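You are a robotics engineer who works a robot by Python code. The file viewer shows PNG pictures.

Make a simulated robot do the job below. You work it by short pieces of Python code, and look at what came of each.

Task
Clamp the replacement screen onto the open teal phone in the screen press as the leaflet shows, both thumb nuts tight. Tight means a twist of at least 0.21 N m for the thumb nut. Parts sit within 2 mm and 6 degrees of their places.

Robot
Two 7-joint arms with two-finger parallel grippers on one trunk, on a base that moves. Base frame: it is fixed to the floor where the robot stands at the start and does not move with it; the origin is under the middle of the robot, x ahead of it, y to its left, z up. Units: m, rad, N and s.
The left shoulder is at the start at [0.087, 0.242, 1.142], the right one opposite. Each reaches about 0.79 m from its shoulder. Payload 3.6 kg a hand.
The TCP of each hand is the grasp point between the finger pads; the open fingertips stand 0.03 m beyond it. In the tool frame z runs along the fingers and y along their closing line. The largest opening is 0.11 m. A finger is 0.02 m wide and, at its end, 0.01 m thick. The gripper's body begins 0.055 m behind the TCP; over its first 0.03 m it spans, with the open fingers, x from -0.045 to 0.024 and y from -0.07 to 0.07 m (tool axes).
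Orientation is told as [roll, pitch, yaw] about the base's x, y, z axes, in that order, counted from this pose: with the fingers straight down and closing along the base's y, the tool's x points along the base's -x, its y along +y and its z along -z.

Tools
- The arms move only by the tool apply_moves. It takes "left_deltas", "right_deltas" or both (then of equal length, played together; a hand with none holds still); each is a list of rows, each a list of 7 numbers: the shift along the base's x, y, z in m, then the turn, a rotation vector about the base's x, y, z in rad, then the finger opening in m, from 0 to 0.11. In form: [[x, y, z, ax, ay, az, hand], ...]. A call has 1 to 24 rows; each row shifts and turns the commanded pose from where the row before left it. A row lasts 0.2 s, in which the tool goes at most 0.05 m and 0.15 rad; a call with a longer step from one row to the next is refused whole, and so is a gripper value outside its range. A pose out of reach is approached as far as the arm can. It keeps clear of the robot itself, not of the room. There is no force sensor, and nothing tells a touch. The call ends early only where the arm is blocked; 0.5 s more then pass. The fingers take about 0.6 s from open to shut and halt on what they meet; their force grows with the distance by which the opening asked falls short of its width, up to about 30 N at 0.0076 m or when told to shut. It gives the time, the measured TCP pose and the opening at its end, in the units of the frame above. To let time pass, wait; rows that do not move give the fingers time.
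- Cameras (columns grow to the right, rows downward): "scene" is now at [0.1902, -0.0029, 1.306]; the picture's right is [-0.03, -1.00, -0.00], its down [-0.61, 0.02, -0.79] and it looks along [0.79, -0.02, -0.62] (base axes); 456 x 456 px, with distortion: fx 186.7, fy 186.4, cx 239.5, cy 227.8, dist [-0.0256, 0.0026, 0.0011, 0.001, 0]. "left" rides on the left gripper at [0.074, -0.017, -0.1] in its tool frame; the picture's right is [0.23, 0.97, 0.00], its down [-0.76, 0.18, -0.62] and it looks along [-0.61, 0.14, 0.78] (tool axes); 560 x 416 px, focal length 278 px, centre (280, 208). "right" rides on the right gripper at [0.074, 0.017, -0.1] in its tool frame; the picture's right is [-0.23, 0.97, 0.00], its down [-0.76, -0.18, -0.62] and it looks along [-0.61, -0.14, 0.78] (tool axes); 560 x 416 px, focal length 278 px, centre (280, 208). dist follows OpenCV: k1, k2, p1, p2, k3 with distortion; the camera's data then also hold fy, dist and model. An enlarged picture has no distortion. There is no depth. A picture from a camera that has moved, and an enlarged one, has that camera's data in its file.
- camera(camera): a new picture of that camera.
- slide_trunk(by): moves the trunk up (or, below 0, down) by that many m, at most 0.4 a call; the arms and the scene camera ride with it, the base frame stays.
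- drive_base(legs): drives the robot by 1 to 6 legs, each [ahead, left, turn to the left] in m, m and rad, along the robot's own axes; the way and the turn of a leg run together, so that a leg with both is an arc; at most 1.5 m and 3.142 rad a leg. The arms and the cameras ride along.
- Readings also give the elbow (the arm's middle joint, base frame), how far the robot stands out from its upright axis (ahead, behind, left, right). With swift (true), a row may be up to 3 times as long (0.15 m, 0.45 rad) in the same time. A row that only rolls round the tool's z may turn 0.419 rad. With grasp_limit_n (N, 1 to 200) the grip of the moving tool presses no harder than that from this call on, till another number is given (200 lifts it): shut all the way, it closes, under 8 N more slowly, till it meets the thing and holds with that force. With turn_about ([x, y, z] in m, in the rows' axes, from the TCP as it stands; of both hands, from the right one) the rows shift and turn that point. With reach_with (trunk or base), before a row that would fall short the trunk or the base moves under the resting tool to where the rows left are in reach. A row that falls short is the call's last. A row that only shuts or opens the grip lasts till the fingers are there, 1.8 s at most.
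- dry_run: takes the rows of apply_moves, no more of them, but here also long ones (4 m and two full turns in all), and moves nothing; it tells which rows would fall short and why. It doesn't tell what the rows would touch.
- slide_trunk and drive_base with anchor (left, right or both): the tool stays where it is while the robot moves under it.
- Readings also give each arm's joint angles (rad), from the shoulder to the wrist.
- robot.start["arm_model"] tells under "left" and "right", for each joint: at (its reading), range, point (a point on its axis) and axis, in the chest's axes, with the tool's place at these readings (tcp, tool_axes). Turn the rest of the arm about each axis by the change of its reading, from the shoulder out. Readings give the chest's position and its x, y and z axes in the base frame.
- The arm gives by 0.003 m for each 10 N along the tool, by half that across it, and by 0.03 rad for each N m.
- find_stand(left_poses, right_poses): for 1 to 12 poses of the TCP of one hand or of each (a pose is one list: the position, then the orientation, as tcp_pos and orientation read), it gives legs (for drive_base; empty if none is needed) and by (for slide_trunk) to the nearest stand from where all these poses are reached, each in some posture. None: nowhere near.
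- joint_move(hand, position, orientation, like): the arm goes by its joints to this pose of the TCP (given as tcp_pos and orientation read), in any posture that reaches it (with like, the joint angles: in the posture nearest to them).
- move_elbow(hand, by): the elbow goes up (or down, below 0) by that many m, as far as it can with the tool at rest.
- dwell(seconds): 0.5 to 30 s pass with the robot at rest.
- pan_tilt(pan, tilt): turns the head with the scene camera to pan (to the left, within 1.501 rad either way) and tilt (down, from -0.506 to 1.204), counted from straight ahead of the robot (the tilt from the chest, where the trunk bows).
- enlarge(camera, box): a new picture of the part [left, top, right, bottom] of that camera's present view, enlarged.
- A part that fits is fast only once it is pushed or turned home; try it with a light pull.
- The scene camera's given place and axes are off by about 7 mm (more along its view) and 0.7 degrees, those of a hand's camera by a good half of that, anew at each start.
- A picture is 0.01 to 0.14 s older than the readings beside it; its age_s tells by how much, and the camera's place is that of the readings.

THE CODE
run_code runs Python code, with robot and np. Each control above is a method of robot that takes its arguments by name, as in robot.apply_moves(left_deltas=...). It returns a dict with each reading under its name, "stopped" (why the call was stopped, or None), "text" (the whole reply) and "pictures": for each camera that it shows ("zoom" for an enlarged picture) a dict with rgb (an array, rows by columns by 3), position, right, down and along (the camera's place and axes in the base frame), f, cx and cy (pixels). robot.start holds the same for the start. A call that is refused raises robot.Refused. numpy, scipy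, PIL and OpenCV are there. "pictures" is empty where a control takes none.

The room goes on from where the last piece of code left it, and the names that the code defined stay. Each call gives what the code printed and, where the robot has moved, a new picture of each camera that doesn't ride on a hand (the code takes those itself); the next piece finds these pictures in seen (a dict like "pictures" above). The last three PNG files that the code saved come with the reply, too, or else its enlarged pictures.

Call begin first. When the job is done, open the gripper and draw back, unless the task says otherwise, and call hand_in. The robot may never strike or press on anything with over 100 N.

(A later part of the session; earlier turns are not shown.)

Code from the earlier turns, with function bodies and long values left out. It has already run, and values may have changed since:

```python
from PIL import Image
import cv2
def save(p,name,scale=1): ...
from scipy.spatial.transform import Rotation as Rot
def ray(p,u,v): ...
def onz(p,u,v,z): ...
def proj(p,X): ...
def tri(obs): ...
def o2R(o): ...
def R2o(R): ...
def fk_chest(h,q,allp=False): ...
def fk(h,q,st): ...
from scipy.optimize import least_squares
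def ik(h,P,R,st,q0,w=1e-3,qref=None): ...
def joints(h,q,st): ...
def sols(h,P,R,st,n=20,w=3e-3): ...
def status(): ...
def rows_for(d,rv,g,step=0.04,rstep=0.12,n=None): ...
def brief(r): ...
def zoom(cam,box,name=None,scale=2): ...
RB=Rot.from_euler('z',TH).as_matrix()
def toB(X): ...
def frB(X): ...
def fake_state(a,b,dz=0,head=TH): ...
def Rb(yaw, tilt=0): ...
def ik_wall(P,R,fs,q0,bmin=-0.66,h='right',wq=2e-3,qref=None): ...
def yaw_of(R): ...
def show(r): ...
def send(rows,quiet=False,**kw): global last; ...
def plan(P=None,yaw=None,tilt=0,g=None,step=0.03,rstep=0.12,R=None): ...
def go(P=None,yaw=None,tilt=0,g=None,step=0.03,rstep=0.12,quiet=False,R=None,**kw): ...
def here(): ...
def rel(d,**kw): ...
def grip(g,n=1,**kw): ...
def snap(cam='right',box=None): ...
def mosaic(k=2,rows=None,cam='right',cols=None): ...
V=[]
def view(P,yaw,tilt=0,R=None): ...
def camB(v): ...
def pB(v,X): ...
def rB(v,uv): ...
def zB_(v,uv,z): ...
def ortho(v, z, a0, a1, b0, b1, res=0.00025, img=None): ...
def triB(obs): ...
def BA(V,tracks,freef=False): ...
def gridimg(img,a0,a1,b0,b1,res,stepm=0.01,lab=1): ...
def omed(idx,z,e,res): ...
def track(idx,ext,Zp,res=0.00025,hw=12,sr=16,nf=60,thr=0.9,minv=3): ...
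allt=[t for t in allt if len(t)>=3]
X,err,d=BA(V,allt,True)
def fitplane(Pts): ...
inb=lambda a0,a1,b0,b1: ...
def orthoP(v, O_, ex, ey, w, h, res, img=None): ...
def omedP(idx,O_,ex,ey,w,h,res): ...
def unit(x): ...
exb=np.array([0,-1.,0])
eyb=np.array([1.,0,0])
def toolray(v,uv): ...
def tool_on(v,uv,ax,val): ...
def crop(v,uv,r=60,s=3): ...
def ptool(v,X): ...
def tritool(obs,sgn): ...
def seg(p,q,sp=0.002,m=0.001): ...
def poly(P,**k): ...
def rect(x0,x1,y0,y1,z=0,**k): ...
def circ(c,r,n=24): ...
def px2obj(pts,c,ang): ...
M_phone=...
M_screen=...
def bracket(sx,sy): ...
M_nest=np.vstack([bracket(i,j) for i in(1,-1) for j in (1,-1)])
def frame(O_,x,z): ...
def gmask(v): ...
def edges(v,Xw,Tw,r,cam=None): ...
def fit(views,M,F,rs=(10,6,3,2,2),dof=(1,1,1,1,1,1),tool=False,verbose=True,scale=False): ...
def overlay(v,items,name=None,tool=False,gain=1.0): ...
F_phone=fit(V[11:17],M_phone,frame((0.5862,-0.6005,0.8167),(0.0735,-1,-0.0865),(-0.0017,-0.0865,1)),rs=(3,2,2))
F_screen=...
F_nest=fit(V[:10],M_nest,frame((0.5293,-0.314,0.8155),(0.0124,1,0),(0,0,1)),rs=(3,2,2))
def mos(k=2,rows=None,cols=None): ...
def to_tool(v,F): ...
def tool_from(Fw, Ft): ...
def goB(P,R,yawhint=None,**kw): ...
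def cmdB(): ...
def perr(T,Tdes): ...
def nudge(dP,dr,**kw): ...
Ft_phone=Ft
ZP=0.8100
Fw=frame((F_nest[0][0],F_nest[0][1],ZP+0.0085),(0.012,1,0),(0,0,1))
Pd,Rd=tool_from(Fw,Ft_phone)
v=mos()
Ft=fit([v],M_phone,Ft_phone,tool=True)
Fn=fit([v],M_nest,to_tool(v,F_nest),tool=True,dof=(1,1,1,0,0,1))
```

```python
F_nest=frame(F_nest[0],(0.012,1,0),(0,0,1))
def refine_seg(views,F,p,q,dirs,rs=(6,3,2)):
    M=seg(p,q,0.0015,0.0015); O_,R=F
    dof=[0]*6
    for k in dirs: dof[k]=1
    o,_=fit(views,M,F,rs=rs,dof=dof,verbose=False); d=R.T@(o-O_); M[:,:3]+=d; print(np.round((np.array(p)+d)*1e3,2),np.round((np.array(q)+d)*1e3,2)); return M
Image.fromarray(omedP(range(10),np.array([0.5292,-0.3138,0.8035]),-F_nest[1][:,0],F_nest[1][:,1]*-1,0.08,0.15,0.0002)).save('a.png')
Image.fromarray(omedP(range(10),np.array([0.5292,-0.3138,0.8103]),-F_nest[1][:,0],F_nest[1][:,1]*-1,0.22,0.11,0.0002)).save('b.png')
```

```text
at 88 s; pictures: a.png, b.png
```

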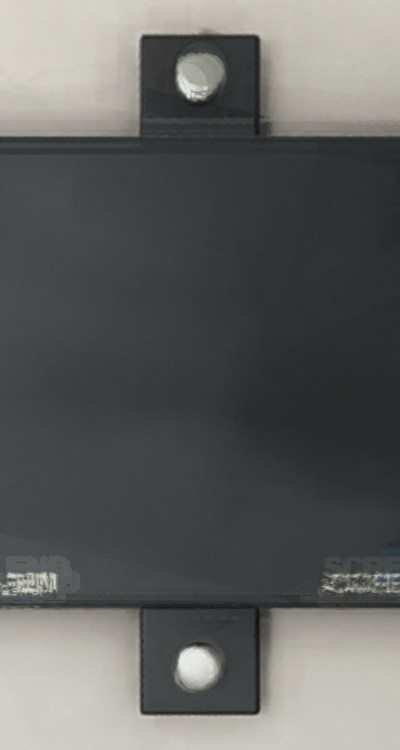

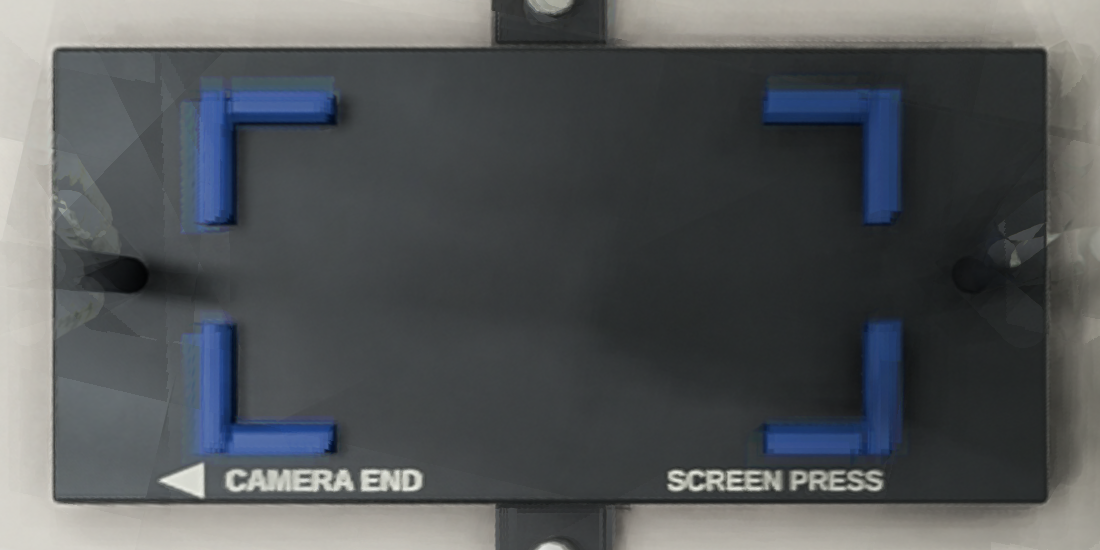

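```python
MAP=[]
for x,t in sorted(zip(X,allt),key=lambda q:-len(q[1])):
    onmat=x[1]<-0.436 and 0.45<x[0]<0.648
    if onmat and x[2]>0.804: continue
    if x[2]>0.817 or x[2]<0.799: continue
    if any(np.linalg.norm(x-y)<0.002 for y,_ in MAP): continue
    MAP.append((x,list(t)))
print(len(MAP))
for v_ in V: v_['w']=0.11
def gray(v):
    if 'gy' not in v: v['gy']=cv2.cvtColor(v['rgb'],cv2.COLOR_RGB2GRAY)
    return v['gy']
def occl(v,boxes):
    m=gmask(v)
    for F,(hx,hy,z0,z1) in boxes:
        P=F[0]+np.array([(x,y,z) for x in(-hx,hx) for y in(-hy,hy) for z in(z0,z1)])@F[1].T
        cv2.fillConvexPoly(m,cv2.convexHull(ptool(v,P).astype(np.int32)),0)
    return m
def localize(v,boxes=(),res=0.0002,hw=14,sr=16,draw=None,verbose=True):
    v.pop('fP',None); m=occl(v,boxes); o,Rc=camB(v); obs=[]
    for x,idx in MAP:
        if (x-o)@Rc[:,2]<0.03: continue
        u,w=pB(v,x)[0]
        if not(10<u<m.shape[1]-10 and 10<w<m.shape[0]-10) or not m[int(w),int(u)]: continue
        if orthoP(v,x,exb,eyb,(2*hw+10)*res,(2*hw+10)*res,res,m).min()<250: continue
        d=unit(o-x); j=max(idx,key=lambda j:unit(camB(V[j])[0]-x)@d)
        T=orthoP(V[j],x,exb,eyb,2*hw*res,2*hw*res,res,gray(V[j])); S=orthoP(v,x,exb,eyb,2*(hw+sr)*res,2*(hw+sr)*res,res,gray(v))
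        M=cv2.matchTemplate(S,T,cv2.TM_CCOEFF_NORMED); _,mx,_,(px,py)=cv2.minMaxLoc(M)
        if mx<0.85 or px in(0,2*sr) or py in(0,2*sr): continue
        dx=0.5*(M[py,px-1]-M[py,px+1])/(M[py,px-1]-2*mx+M[py,px+1]); dy=0.5*(M[py-1,px]-M[py+1,px])/(M[py-1,px]-2*mx+M[py+1,px])
        obs.append(np.r_[x,pB(v,x+exb*(px+dx-sr)*res-eyb*(py+dy-sr)*res)[0]])
    obs=np.array(obs); P0=toB((v['mP']+v['cP'])/2); R0_=RB.T@v['mR']
    def f(x):
        v['fP']=P0+x[:3]*1e-3; v['fR']=Rot.from_rotvec(x[3:]*1e-3).as_matrix()@R0_
        e=(pB(v,obs[:,:3])-obs[:,3:]).ravel()/0.5
        return np.r_[np.sign(e)*np.sqrt(np.log1p(e*e)),x[:3]/1.0,x[3:]/2.0]
    s=least_squares(f,np.zeros(6)); f(s.x); e=np.linalg.norm(pB(v,obs[:,:3])-obs[:,3:],axis=1)
    if verbose: print('  loc n',len(obs),'med %.2f'%np.median(e),'corr',np.round(s.x,2),'P',np.round(v['fP']*1e3,2))
    v['obs']=obs
    return v['fP'],v['fR']
def world(T,Ft): return T[0]+T[1]@Ft[0],T[1]@Ft[1]
def rel_to(Fref,F): return Fref[1].T@(F[0]-Fref[0])*1e3, Rot.from_matrix(Fref[1].T@F[1]).as_rotvec()
BX_phone=(0.063,0.0305,-0.009,0.001)
T=localize(v,[(Ft_phone,BX_phone)]); print(rel_to(Fw,world(T,Ft_phone)))
print(rel_to(Fn,Ft_phone))
```

```text
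97
  loc n 22 med 0.16 corr [ 1.27  0.03 -0.14  0.39 -0.27  0.32] P [ 530.75 -311.29  885.72]
(array([ 1.0277, -1.3879, 44.9968]), array([ 0.0007,  0.0022, -0.0027]))
(array([ 1.136 , -1.2176, 48.3036]), array([ 0.0031,  0.003 , -0.001 ]))
at 88 s; pictures: none, as the robot has not moved
```

```python
def servo(Fw,Ft,box,h,dz_only=False,gain=1.0,tol=0.00035,n=3,step=0.008,rot=True):
    "bring the held object to h above Fw"
    global T,v
    for i in range(n+1):
        v=mos(); T=localize(v,[(Ft,box)]); Fo=world(T,Ft); e,r_=rel_to(Fw,Fo); print('  obj rel mm',np.round(e,2),'rot',np.round(r_,4))
        Td=tool_from((Fw[0]+[0,0,h],Fw[1]),Ft); dP,dr=perr(T,Td)
        if i==n or (np.abs(dP[:2]).max()<tol and abs(dP[2])<0.0008 and abs(dr[2])<0.004): break
        nudge(dP*np.array([gain,gain,1]),dr if rot else dr*[0,0,1],step=step)
    return e,r_
servo(Fw,Ft_phone,BX_phone,0.009)
overlay(v,[(M_nest,F_nest,(0,255,0))],'a.png');
```

```text
loc n 22 med 0.17 corr [ 1.27  0.04 -0.14  0.37 -0.27  0.32] P [ 530.75 -311.29  885.72]
  obj rel mm [ 1.03 -1.39 45.  ] rot [ 0.0007  0.0022 -0.0027]
t89 P [ 0.5306 -0.3129  0.8478] err mm [ 2.6  0.5 -1.9] rot [-0.004  0.002 -0.008] yaw 1.553 w 0.0583 q [ 0.93  0.64 -0.88  1.99  1.96 -2.44  0.41] out 0.486 ch z 1.1458  
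  loc n 21 med 0.27 corr [ 0.38 -0.17 -0.26  0.17  0.32 -0.47] P [ 529.62 -313.31  848.5 ]
  obj rel mm [-0.98 -0.26  7.78] rot [ 0.0013  0.0014 -0.0055]
t89 P [ 0.5287 -0.3123  0.8502] err mm [ 1.1  0.1 -0.7] rot [-0.    -0.005 -0.003] yaw 1.563 w 0.0583 q [ 0.93  0.64 -0.88  2.    1.95 -2.44  0.4 ] out 0.486 ch z 1.1458  
  loc n 22 med 0.23 corr [ 0.98 -0.07 -0.51 -0.61  0.63 -0.77] P [ 529.16 -312.47  850.06]
  obj rel mm [-0.06  0.03  9.34] rot [-0.0064 -0.0028  0.0041]
t90 P [ 0.5298 -0.3121  0.8501] err mm [ 1.9  0.3 -0.5] rot [-0.003 -0.002 -0.002] yaw 1.560 w 0.0583 q [ 0.94  0.64 -0.89  1.99  1.96 -2.44  0.4 ] out 0.485 ch z 1.1458  
  loc n 22 med 0.26 corr [ 1.09 -0.13  0.22 -0.17 -0.44  1.93] P [ 529.87 -312.34  850.58]
  obj rel mm [-0.04 -0.51  9.86] rot [0.0015 0.0028 0.0039]
at 90 s; pictures: scene, a.png
```

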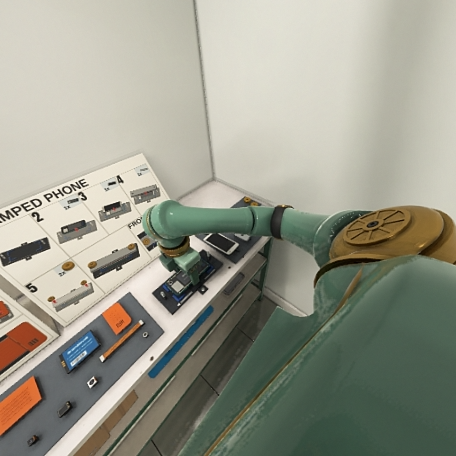

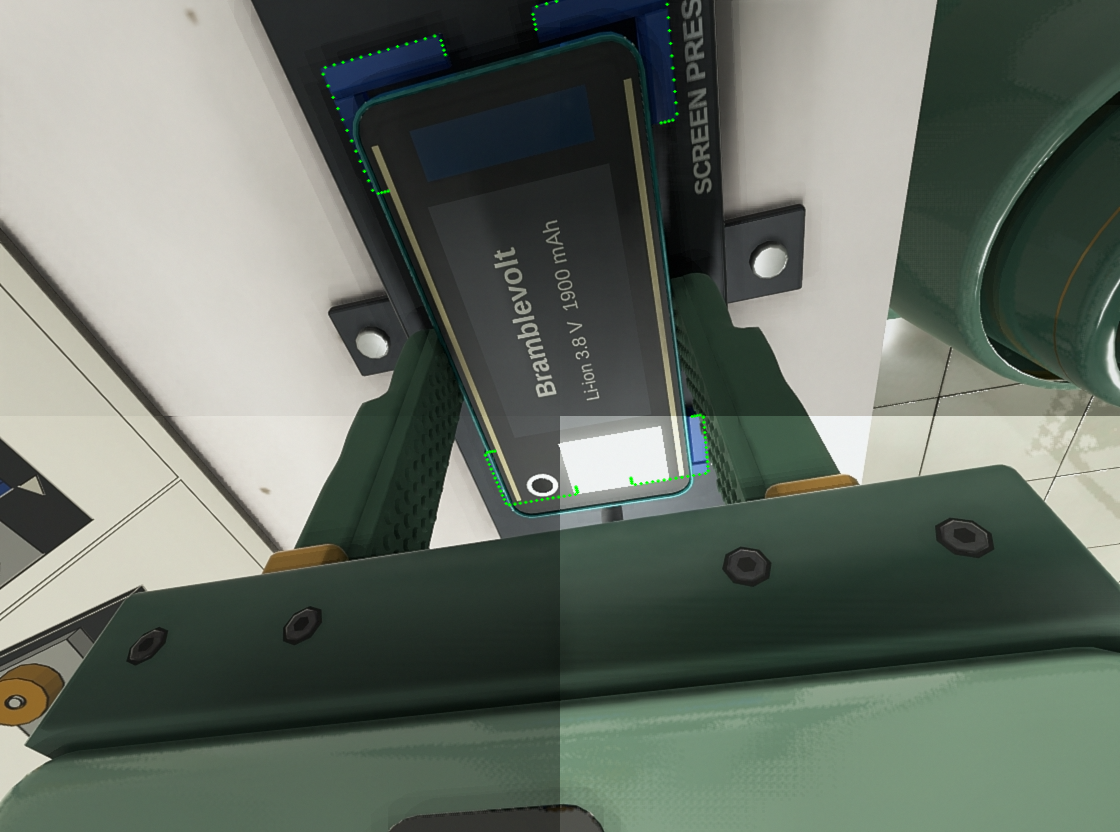

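```python
def check(Fw,Ft,M,box,rs=(6,3,2)):
    global v,T
    v=mos(); F=fit([v],M,Ft,tool=True,rs=rs,verbose=False); T=localize(v,[(F,box)],verbose=False); e,r_=rel_to(Fw,world(T,F)); e2,r2=rel_to(Ft,F)
    print('  obj rel mm',np.round(e,2),'rot',np.round(r_,4),'| in-hand shift',np.round(e2,2),np.round(r2,4),'| tcp-cmd z %.2f'%((T[0][2]-here()[2])*1e3)); return e,r_,F
rel([-0.0002,0,-0.004],step=0.002); e,r_,F=check(Fw,Ft_phone,M_phone,BX_phone)
rel([0,0,-0.003],step=0.0015); e,r_,F=check(Fw,Ft_phone,M_phone,BX_phone)
rel([0,0,-0.002],step=0.001); e,r_,F=check(Fw,Ft_phone,M_phone,BX_phone)
overlay(v,[(M_nest,F_nest,(0,255,0))],'a.png');
```

```text
t91 P [ 0.528  -0.3121  0.8466] err mm [ 0.4  0.2 -0. ] rot [-0.002 -0.003 -0.   ] yaw 1.562 w 0.0583 q [ 0.93  0.64 -0.88  1.99  1.95 -2.44  0.39] out 0.485 ch z 1.1458  
  obj rel mm [-0.24  0.54  5.88] rot [-0.0004  0.0015  0.0041] | in-hand shift [-0.    0.02  0.01] [-0.002  -0.0002 -0.    ] | tcp-cmd z -0.02
t91 P [ 0.5301 -0.3122  0.8445] err mm [2.5 0.2 0.9] rot [ 0.001 -0.004 -0.001] yaw 1.561 w 0.0583 q [ 0.92  0.64 -0.88  1.98  1.94 -2.43  0.39] out 0.484 ch z 1.1458  
  obj rel mm [0.54 0.19 3.38] rot [-0.0022 -0.0014  0.0036] | in-hand shift [ 0.01  0.02 -0.01] [-0.0027 -0.0005  0.    ] | tcp-cmd z 0.50
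t92 P [ 0.5281 -0.3113  0.842 ] err mm [0.5 1.  0.4] rot [-0.002 -0.001  0.001] yaw 1.563 w 0.0583 q [ 0.92  0.64 -0.88  1.98  1.93 -2.43  0.38] out 0.483 ch z 1.1458  
  obj rel mm [0.74 0.81 1.49] rot [0.001  0.0015 0.0048] | in-hand shift [0.   0.01 0.  ] [-0.002  -0.0003  0.    ] | tcp-cmd z 0.59
at 92 s; pictures: scene, a.png
```

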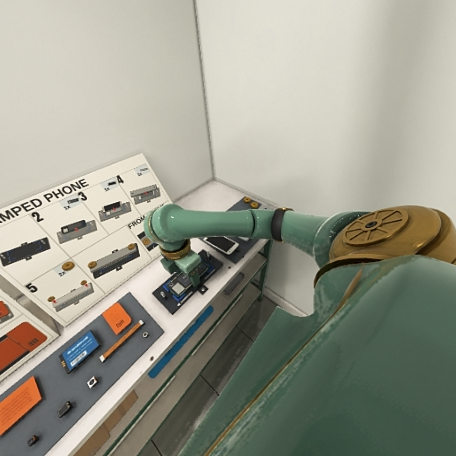

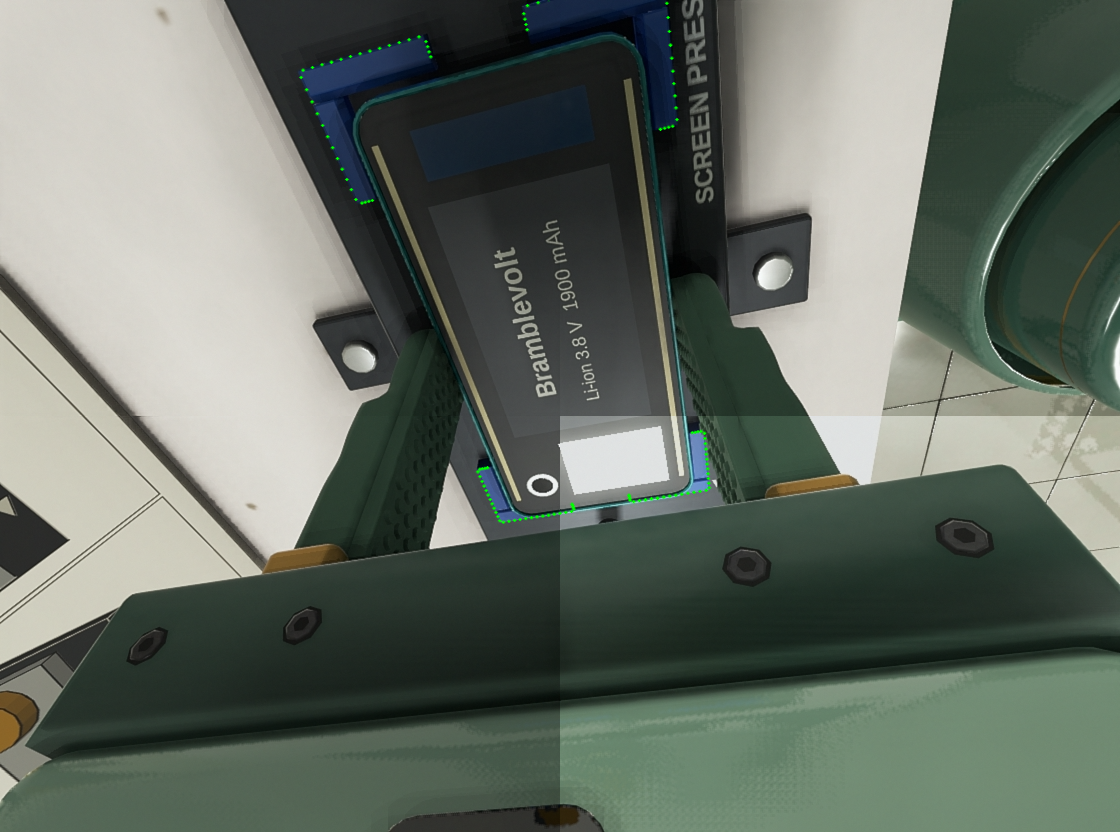

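```python
rel([0.0005,-0.0005,-0.0012],step=0.001); e,r_,F=check(Fw,Ft_phone,M_phone,BX_phone)
rel([0,0,-0.0012],step=0.001); e,r_,F=check(Fw,Ft_phone,M_phone,BX_phone)
```

```text
t92 P [ 0.5301 -0.3125  0.8407] err mm [2.  0.3 0.3] rot [-0.002 -0.003 -0.002] yaw 1.560 w 0.0583 q [ 0.91  0.63 -0.88  1.98  1.92 -2.43  0.38] out 0.483 ch z 1.1458  
  obj rel mm [ 0.02 -0.2   0.27] rot [-0.0011  0.0013  0.003 ] | in-hand shift [ 0.01  0.02 -0.  ] [-0.0023 -0.0004 -0.    ] | tcp-cmd z 0.58
t93 P [ 0.5289 -0.3137  0.8397] err mm [ 0.8 -0.8  0.5] rot [-0.004 -0.004 -0.004] yaw 1.558 w 0.0583 q [ 0.91  0.63 -0.88  1.98  1.92 -2.43  0.38] out 0.483 ch z 1.1458  
  obj rel mm [-0.06 -0.31 -0.19] rot [-0.0016  0.0036  0.0011] | in-hand shift [0.   0.02 0.  ] [-0.0024 -0.0004 -0.    ] | tcp-cmd z 1.32
at 93 s; pictures: scene, 318_zoom.png, 319_zoom.png, 320_zoom.png
```

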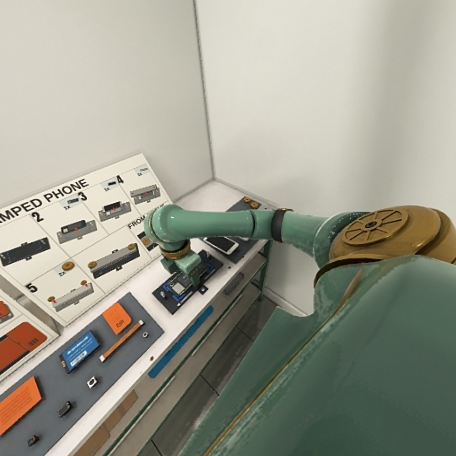

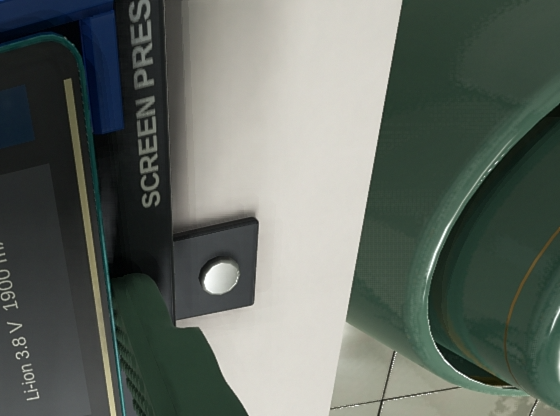

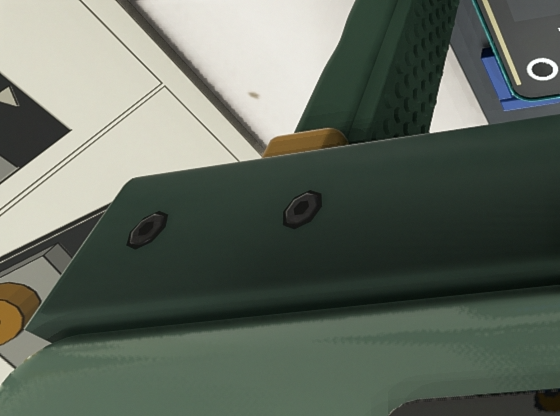

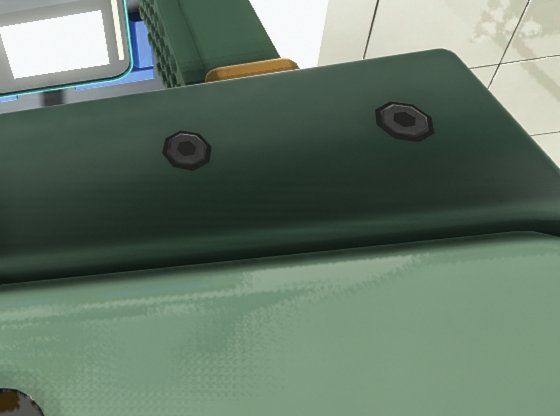

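```python
grip(0.072,2)
rel([0,0,0.05],step=0.012)
grip(0.11,1)
v1=mos(); localize(v1,[(to_tool(v1,Fw),BX_phone)])
go((0.52,-0.32,0.92),np.pi)
v2=mos(); localize(v2,[(to_tool(v2,Fw),BX_phone)])
F_ph2=fit([v1,v2],M_phone,Fw); print(rel_to(Fw,F_ph2))
overlay(v2,[],'a.png');
```

```text
t94 P [ 0.5286 -0.3138  0.8398] err mm [ 0.5 -1.   0.6] rot [ 0.002 -0.005 -0.004] yaw 1.558 w 0.0718 q [ 0.91  0.63 -0.87  1.98  1.92 -2.42  0.37] out 0.483 ch z 1.145  
t95 P [ 0.5288 -0.3115  0.8899] err mm [0.7 1.3 0.7] rot [ 0.002 -0.001 -0.003] yaw 1.559 w 0.0724 q [ 1.09  0.69 -0.96  2.03  2.12 -2.44  0.49] out 0.496 ch z 1.145  
t96 P [ 0.5292 -0.3115  0.8894] err mm [1.1 1.4 0.2] rot [ 0.002 -0.    -0.003] yaw 1.559 w 0.1102 q [ 1.09  0.69 -0.96  2.02  2.12 -2.44  0.49] out 0.496 ch z 1.145  
  loc n 50 med 0.13 corr [ 0.89  0.3   0.38  0.9  -0.08  1.66] P [ 529.55 -311.85  889.69]
t99 P [ 0.5208 -0.3183  0.92  ] err mm [0.8 1.7 0. ] rot [ 0.003 -0.001 -0.004] yaw 3.137 w 0.1102 q [ 1.19  0.74 -0.99  2.08  2.23 -2.46 -1.02] out 0.508 ch z 1.1451  
  loc n 49 med 0.12 corr [ 1.05 -0.02  0.06 -0.47 -1.31 -0.6 ] P [ 521.45 -319.18  920.06]
  fit n 472 med px 0.18 in 1.00 O [ 529.39 -313.56  816.56] x [ 0.0089  1.     -0.0039] z [0.0042 0.0039 1.    ] 
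(array([ 0.2143, -0.1775, -1.9377]), array([0.0042, 0.0039, 0.003 ]))
at 99 s; pictures: scene, a.png
```

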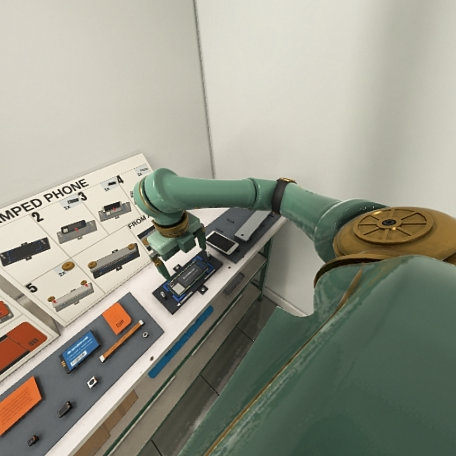

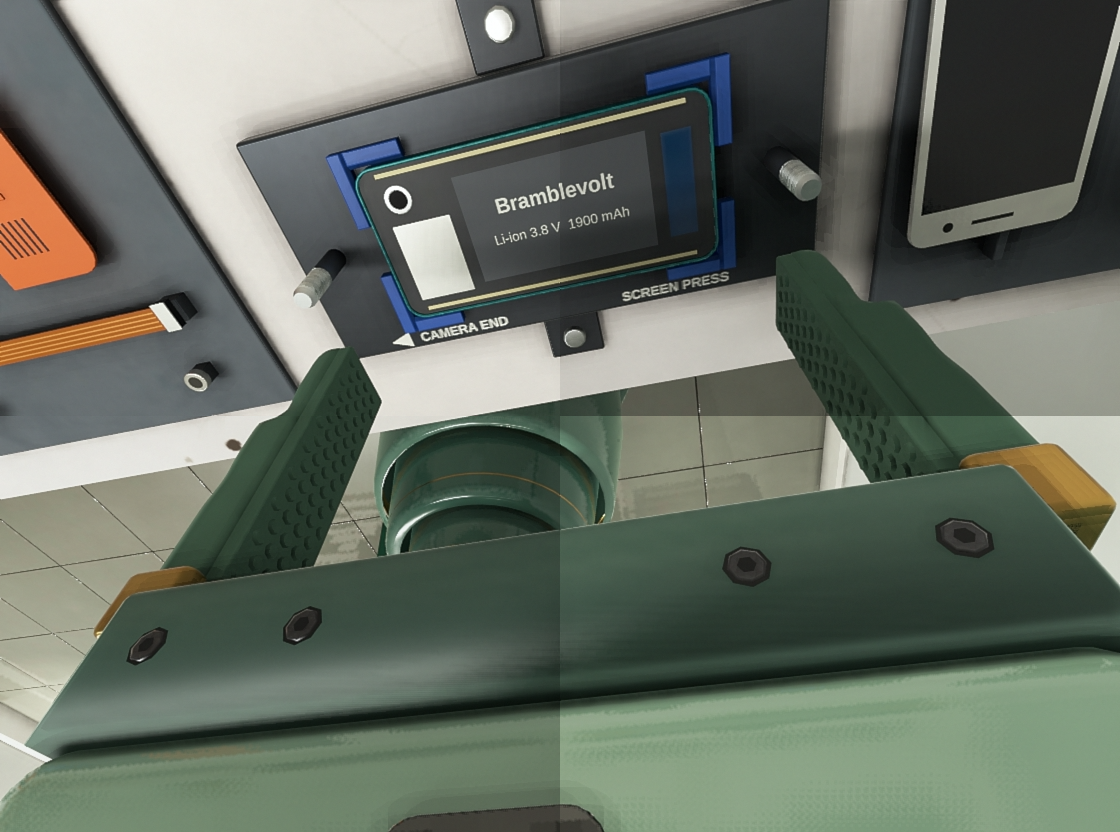

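```python
TIP=0.030
z=snap('right',[165,70,258,139]); save(z,'a.png',2)
z=snap('right',[290,30,383,99]); save(z,'b.png',2)
robot.pan_tilt(pan=-0.5,tilt=0.9)
go((0.53,-0.45,0.92),np.pi)
z=snap('scene',[190,215,266,291]); save(z,'c.png',2.2)
```

```text
t102 P [ 0.5294 -0.4507  0.9186] err mm [-0.6 -0.7 -1.4] rot [ 0.003 -0.001 -0.007] yaw 3.134 w 0.1102 q [ 0.96  1.02 -0.68  2.02  2.2  -2.41 -1.44] out 0.576 ch z 1.1441
at 102 s; pictures: scene, a.png, b.png, c.png
```

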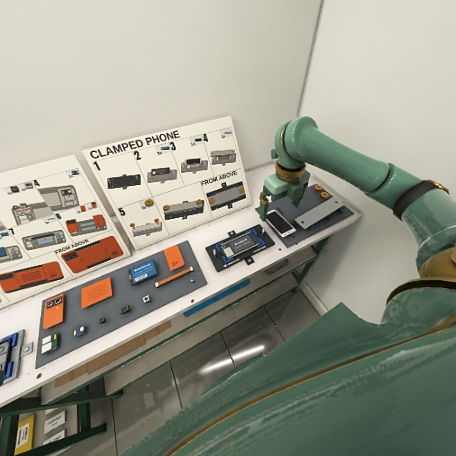

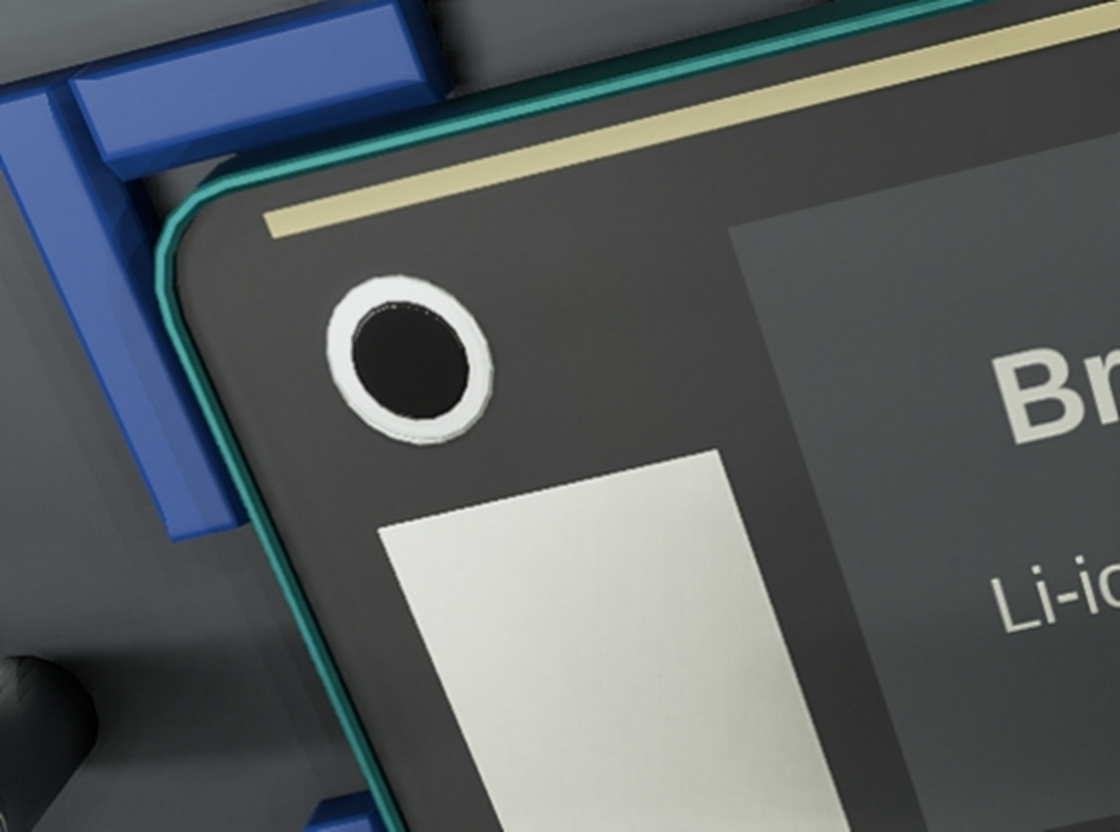

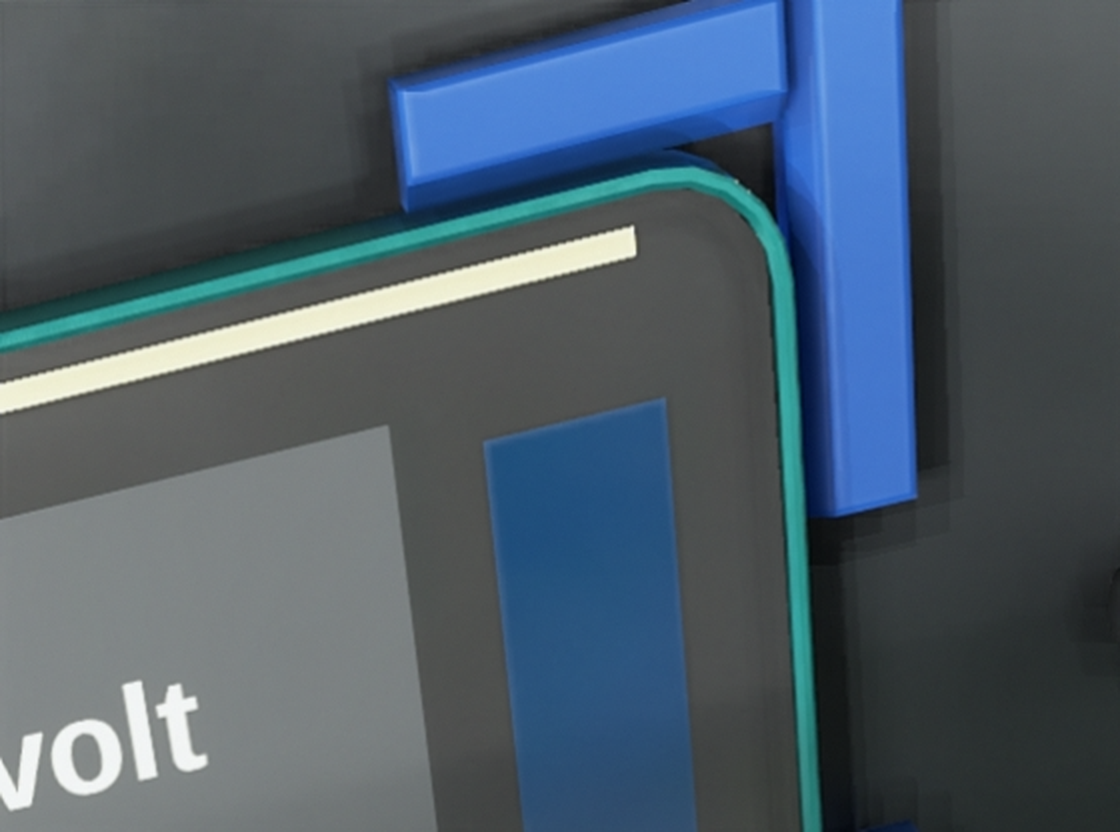

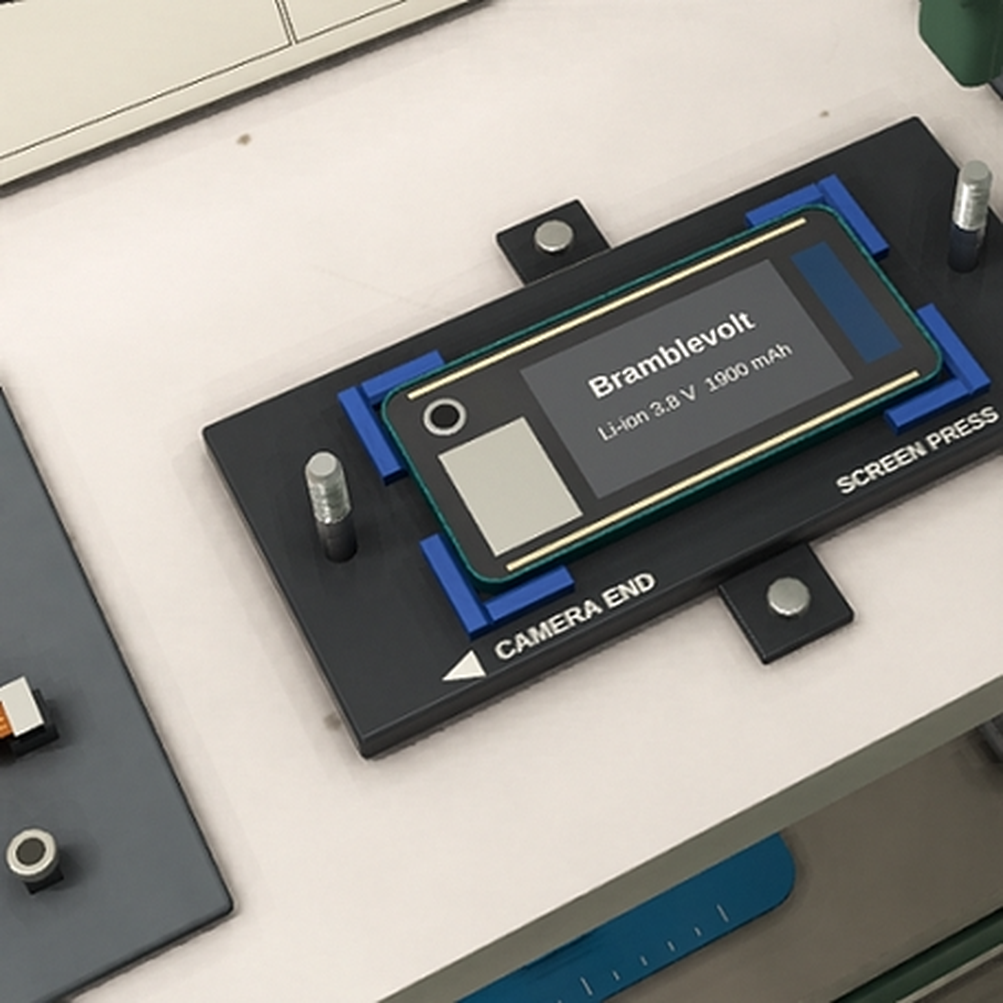

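```python
BX_screen=(0.0615,0.029,-0.004,0.0005)
O_,Rs_=F_screen
Rg=np.c_[-Rs_[:,0],Rs_[:,1],-Rs_[:,2]]
DEP=0.0033
Pg=O_+Rs_[:,2]*(TIP-DEP)
goB(Pg+Rs_[:,2]*0.04,Rg,g=0.07,step=0.02)
nudge(-Rs_[:,2]*0.028,[0,0,0],step=0.007)
v=mos(); Ft=fit([v],M_screen,to_tool(v,F_screen),tool=True); T=localize(v,[(Ft,BX_screen)]); print(rel_to(F_screen,world(T,Ft))); print(perr(T,(Pg+Rs_[:,2]*0.012,Rg)))
overlay(v,[(M_screen,Ft,(255,0,0))],'a.png',tool=True);
```

```text
t103 P [ 0.55   -0.4711  0.8789] err mm [-0.6  0.8 -0.5] rot [ 0.006 -0.002 -0.003] yaw -3.138 w 0.0701 q [ 0.91  0.94 -0.66  1.83  2.12 -2.41 -1.6 ] out 0.562 ch z 1.1441  
t104 P [ 0.549  -0.47    0.8515] err mm [0.5 2.  0. ] rot [ 0.006  0.002 -0.004] yaw -3.139 w 0.0702 q [ 0.81  0.9  -0.6   1.81  2.01 -2.39 -1.66] out 0.554 ch z 1.1458  
  fit n 161 med px 0.14 in 1.00 O [-0.95  1.89 38.57] x [-1.      0.0041  0.0075] z [-0.0075  0.0003 -1.    ] 
  loc n 18 med 0.28 corr [ 1.13  0.63  0.52  0.13 -0.89  0.33] P [ 549.89 -470.4   852.01]
(array([-0.376 ,  0.0333,  0.7681]), array([-0.0064,  0.0069,  0.0005]))
(array([-0.0014, -0.0016, -0.0005]), array([-0.0058, -0.0007,  0.004 ]))
at 104 s; pictures: scene, a.png
```

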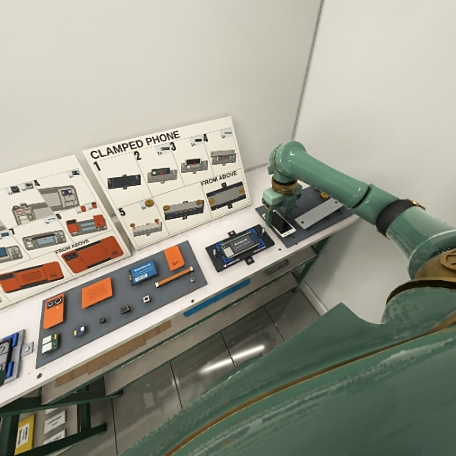

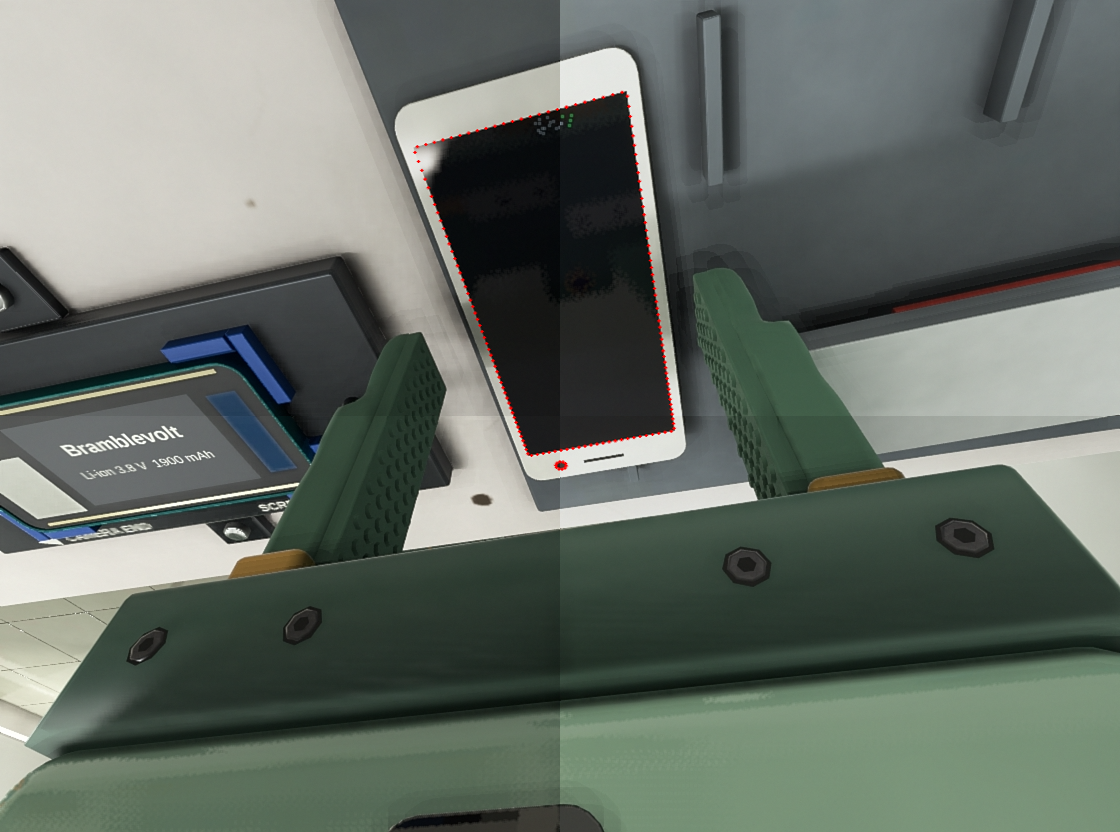

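```python
def approach(M,Ft,des,n=3,tol=(0.0007,0.0005,0.0003),step=0.004,rs=(10,6,3,2),dof=(1,1,1,1,1,1),rot=True):
    global v
    for i in range(n):
        P,R=cmdB(); d=Ft[0]-np.array(des)
        dr=np.array([0,0,np.arctan2(-Ft[1][1,0],-Ft[1][0,0])]) if rot else np.zeros(3)
        if i>0 and (np.abs(d)<tol).all(): break
        nudge(R@d,R@dr,step=step)
        v=mos(); Ft=fit([v],M,(np.array(des,float),Rot.from_rotvec(-dr).as_matrix()@Ft[1]),tool=True,rs=rs,dof=dof)
    return Ft
Ft=approach(M_screen,Ft,(0,0,0.031),n=1)
Ft=approach(M_screen,Ft,(0,0,0.0265))
T=localize(v,[(Ft,BX_screen)]); print(rel_to(F_screen,world(T,Ft)))
overlay(v,[(M_screen,Ft,(255,0,0))],'a.png',tool=True);
```

```text
t105 P [ 0.549  -0.4725  0.8434] err mm [ 2.   1.4 -0.6] rot [ 0.005  0.002 -0.009] yaw -3.140 w 0.0702 q [ 0.78  0.89 -0.58  1.8   1.98 -2.37 -1.69] out 0.553 ch z 1.1458  
  fit n 162 med px 0.14 in 1.00 O [-0.34 -0.8  30.68] x [-1.      0.0045  0.0071] z [-0.0071  0.0003 -1.    ] 
t106 P [ 0.5466 -0.4729  0.841 ] err mm [0.2 0.2 1.1] rot [ 0.005 -0.001 -0.005] yaw -3.131 w 0.0702 q [ 0.77  0.89 -0.58  1.8   1.97 -2.36 -1.7 ] out 0.552 ch z 1.1458  
  fit n 162 med px 0.14 in 0.99 O [ 0.47  0.11 26.98] x [-1.     -0.0046  0.0078] z [-0.0078  0.0003 -1.    ] 
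t106 P [ 0.5482 -0.4726  0.8399] err mm [1.4 0.7 0.6] rot [ 0.006 -0.    -0.002] yaw -3.133 w 0.0702 q [ 0.77  0.88 -0.58  1.8   1.97 -2.36 -1.71] out 0.552 ch z 1.1458  
  fit n 161 med px 0.16 in 1.00 O [-0.03  0.14 26.48] x [-1.     -0.0044  0.008 ] z [-0.008  -0.0001 -1.    ] 
  loc n 12 med 0.34 corr [ 0.49  0.75  0.41 -0.64 -0.03  1.96] P [ 547.99 -472.2   840.03]
(array([-0.3271,  0.114 ,  0.774 ]), array([-0.0057,  0.0085, -0.0004]))
at 106 s; pictures: scene, a.png
```

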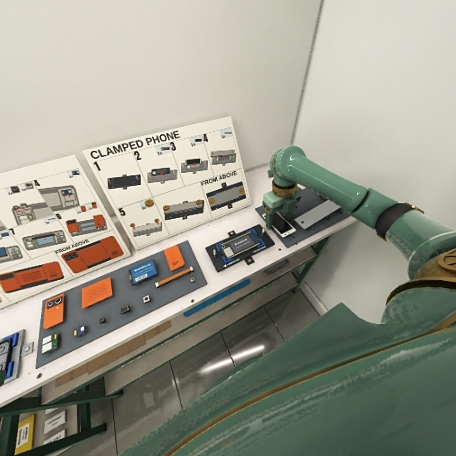

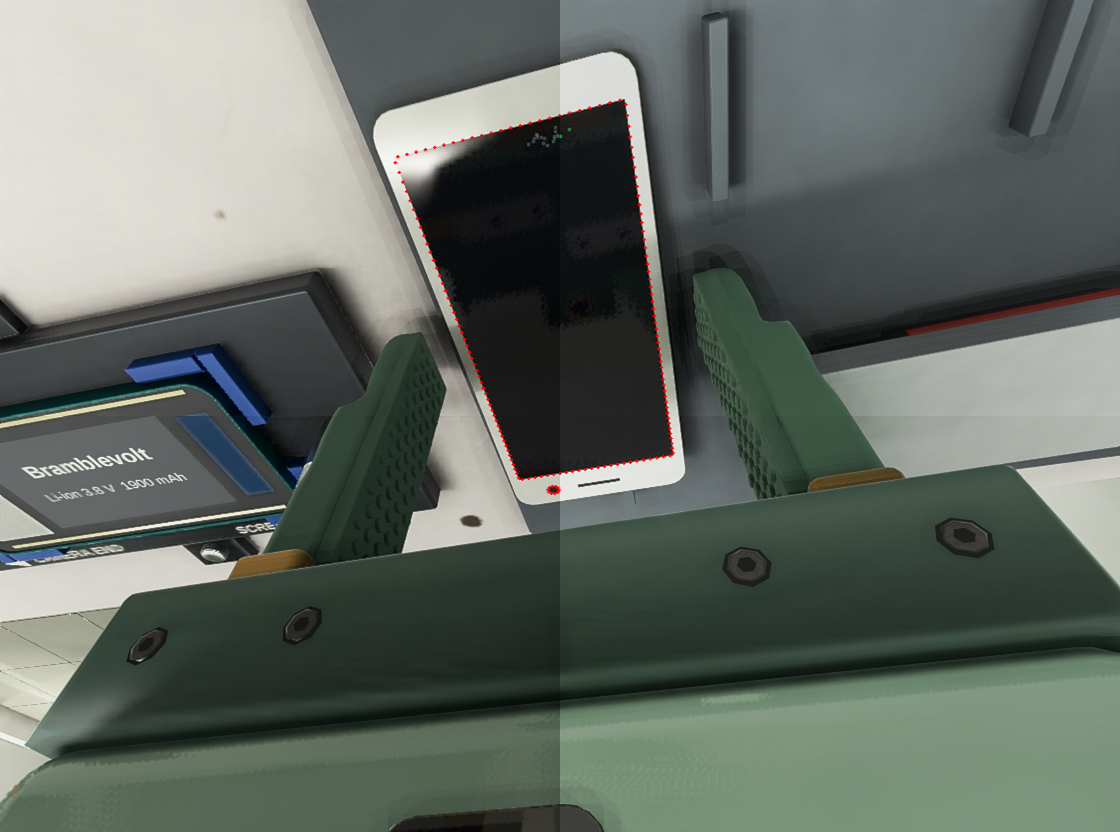

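```python
rel([0,0,-0.0004])
grip(0.061,1)
grip(0.0,1,grasp_limit_n=15); grip(0.0,5)
v=mos(); Ft=fit([v],M_screen,Ft,tool=True)
for dz in (0.0015,0.002):
    rel([0,0,dz])
    v=mos(); Ft=fit([v],M_screen,Ft,tool=True,rs=(14,10,6,3,2))
overlay(v,[(M_screen,Ft,(255,0,0))],'a.png',tool=True);
```

```text
t107 P [ 0.5476 -0.4718  0.8391] err mm [0.8 1.5 0.2] rot [0.002 0.001 0.002] yaw -3.129 w 0.0702 q [ 0.76  0.88 -0.58  1.8   1.96 -2.36 -1.71] out 0.551 ch z 1.1458  
t108 P [ 0.5482 -0.4718  0.8391] err mm [1.4 1.5 0.2] rot [ 0.004  0.003 -0.001] yaw -3.132 w 0.0607 q [ 0.77  0.88 -0.58  1.8   1.96 -2.36 -1.71] out 0.551 ch z 1.1458  
t109 P [ 0.5475 -0.472   0.8387] err mm [ 0.8  1.2 -0.2] rot [ 0.004  0.003 -0.001] yaw -3.132 w 0.0551 q [ 0.77  0.88 -0.58  1.8   1.96 -2.36 -1.71] out 0.551 ch z 1.1458  
t110 P [ 0.5474 -0.472   0.8387] err mm [ 0.7  1.3 -0.2] rot [ 0.004  0.003 -0.001] yaw -3.132 w 0.0551 q [ 0.77  0.88 -0.58  1.8   1.96 -2.36 -1.71] out 0.551 ch z 1.1458  
  fit n 148 med px 0.13 in 1.00 O [-0.29  0.07 25.11] x [-0.9999 -0.0038  0.0101] z [-0.0101  0.0087 -0.9999] 
t110 P [ 0.5471 -0.4718  0.8397] err mm [ 0.3  1.5 -0.7] rot [ 0.004  0.003 -0.001] yaw -3.132 w 0.0551 q [ 0.77  0.88 -0.58  1.8   1.97 -2.36 -1.7 ] out 0.552 ch z 1.1458  
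  fit n 148 med px 0.13 in 1.00 O [-0.29  0.07 25.12] x [-0.9999 -0.0038  0.01  ] z [-0.01    0.0088 -0.9999] 
t111 P [ 0.5484 -0.4722  0.8427] err mm [1.6 1.  0.3] rot [ 0.003  0.003 -0.001] yaw -3.132 w 0.0551 q [ 0.78  0.89 -0.59  1.8   1.98 -2.37 -1.7 ] out 0.553 ch z 1.1458  
  fit n 148 med px 0.13 in 1.00 O [-0.29  0.07 25.11] x [-0.9999 -0.0038  0.01  ] z [-0.0101  0.0086 -0.9999]
at 111 s; pictures: scene, a.png
```

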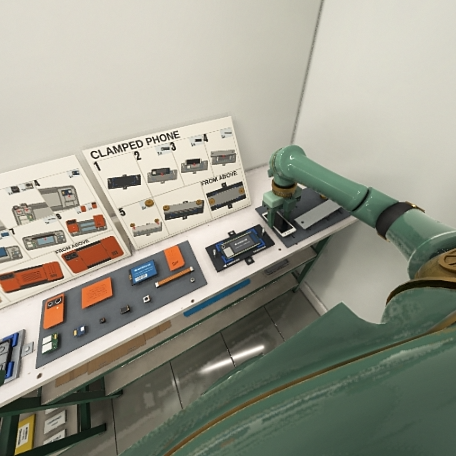

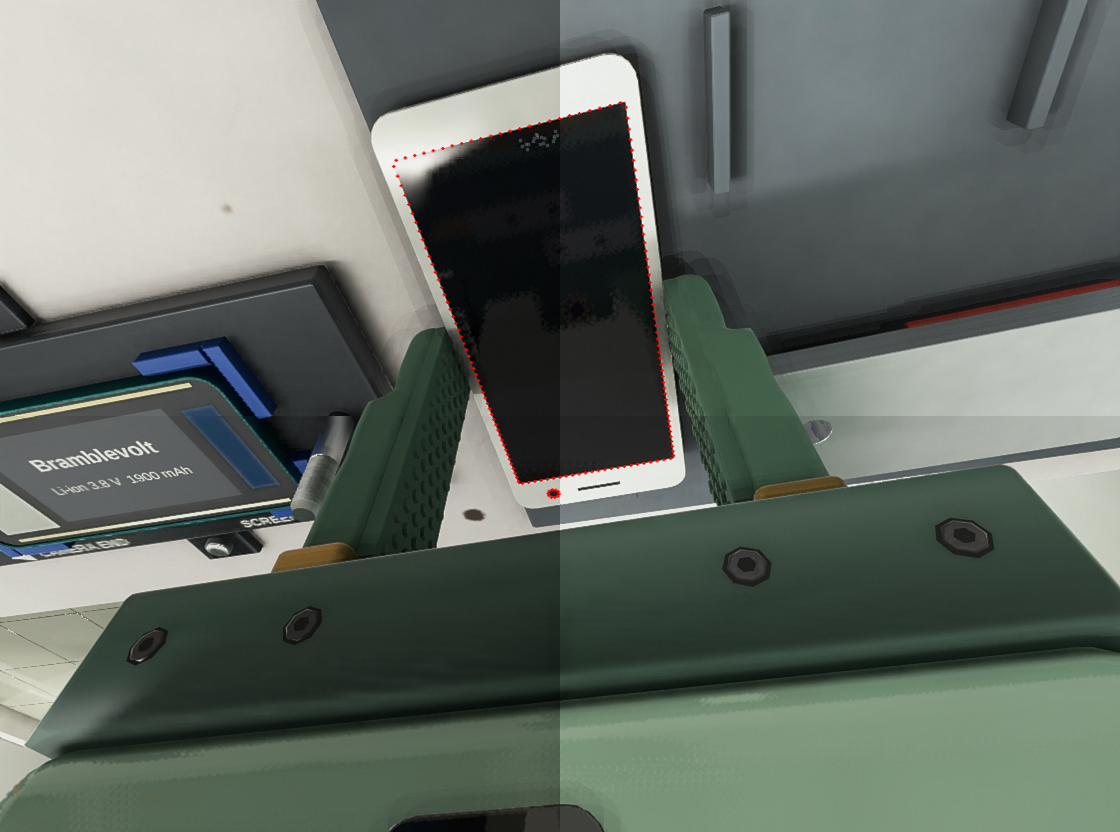

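```python
rel([0,0,-0.0033],step=0.0012)
grip(0.062,2)
v=mos(); Ft=fit([v],M_screen,Ft,tool=True)
Ft=approach(M_screen,Ft,(0,0,0.0268),rot=False,n=4,tol=(0.001,0.0005,0.00025))
grip(0.0,1,grasp_limit_n=15); grip(0.0,5)
v=mos(); Ft=fit([v],M_screen,Ft,tool=True)
for dz in (0.0015,0.002):
    rel([0,0,dz])
    v=mos(); Ft=fit([v],M_screen,Ft,tool=True,rs=(14,10,6,3,2))
overlay(v,[(M_screen,Ft,(255,0,0))],'a.png',tool=True);
```

```text
t112 P [ 0.5489 -0.4719  0.8388] err mm [ 2.2  1.4 -0.3] rot [ 0.004  0.005 -0.001] yaw -3.132 w 0.0551 q [ 0.77  0.88 -0.58  1.79  1.97 -2.36 -1.71] out 0.551 ch z 1.1458  
t112 P [ 0.5484 -0.4722  0.8389] err mm [ 1.6  1.1 -0.2] rot [ 0.004  0.005 -0.001] yaw -3.132 w 0.0621 q [ 0.77  0.88 -0.58  1.8   1.97 -2.36 -1.71] out 0.551 ch z 1.1458  
  fit n 160 med px 0.16 in 1.00 O [-0.23 -0.17 25.72] x [-0.9999 -0.0036  0.0105] z [-0.0105  0.0008 -0.9999] 
t113 P [ 0.5475 -0.4706  0.8393] err mm [ 0.9  2.5 -0.9] rot [ 0.004  0.005 -0.001] yaw -3.132 w 0.0621 q [ 0.77  0.88 -0.58  1.8   1.97 -2.36 -1.7 ] out 0.552 ch z 1.1458  
  fit n 161 med px 0.16 in 1.00 O [ 0.26  0.33 26.19] x [-0.9999 -0.0035  0.0101] z [-0.0102  0.0004 -0.9999] 
t113 P [ 0.5472 -0.4716  0.8395] err mm [ 0.3  1.8 -1.3] rot [ 0.004  0.005 -0.001] yaw -3.132 w 0.0621 q [ 0.78  0.89 -0.58  1.8   1.97 -2.36 -1.7 ] out 0.552 ch z 1.1458  
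  fit n 161 med px 0.15 in 1.00 O [ 0.16 -0.32 27.07] x [-0.9999 -0.0036  0.0101] z [-0.0101  0.0004 -0.9999] 
t114 P [ 0.5473 -0.4715  0.8394] err mm [ 0.2  1.6 -1.2] rot [ 0.004  0.005 -0.001] yaw -3.132 w 0.0621 q [ 0.78  0.89 -0.58  1.8   1.97 -2.36 -1.7 ] out 0.552 ch z 1.1458  
  fit n 161 med px 0.15 in 1.00 O [ 0.09 -0.23 27.01] x [-0.9999 -0.0035  0.0103] z [-0.0103  0.0007 -0.9999] 
t115 P [ 0.5475 -0.4714  0.8398] err mm [ 0.4  1.7 -0.8] rot [ 0.003 -0.003 -0.002] yaw -3.133 w 0.0548 q [ 0.77  0.89 -0.58  1.8   1.96 -2.36 -1.7 ] out 0.552 ch z 1.1458  
t116 P [ 0.5474 -0.4713  0.8398] err mm [ 0.3  1.8 -0.8] rot [ 0.003 -0.003 -0.002] yaw -3.133 w 0.0548 q [ 0.77  0.89 -0.58  1.8   1.96 -2.36 -1.7 ] out 0.552 ch z 1.1458  
  fit n 151 med px 0.14 in 1.00 O [-0.27  0.06 26.58] x [-1.     -0.0019  0.004 ] z [-0.004  -0.0011 -1.    ] 
t116 P [ 0.5487 -0.4721  0.8391] err mm [ 1.6  1.  -3. ] rot [ 0.004 -0.     0.001] yaw -3.130 w 0.0548 q [ 0.77  0.89 -0.58  1.8   1.97 -2.36 -1.7 ] out 0.553 ch z 1.1458  
  fit n 151 med px 0.13 in 1.00 O [-0.27  0.06 26.58] x [-1.     -0.0019  0.004 ] z [-0.004  -0.0011 -1.    ] 
t117 P [ 0.5482 -0.4719  0.8433] err mm [ 1.2  1.2 -0.8] rot [ 0.001 -0.001 -0.   ] yaw -3.131 w 0.0548 q [ 0.78  0.89 -0.59  1.81  1.98 -2.36 -1.7 ] out 0.553 ch z 1.1458  
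  fit n 150 med px 0.13 in 1.00 O [-0.27  0.06 26.58] x [-1.    -0.002  0.004] z [-0.004 -0.001 -1.   ]
at 117 s; pictures: scene, a.png
```

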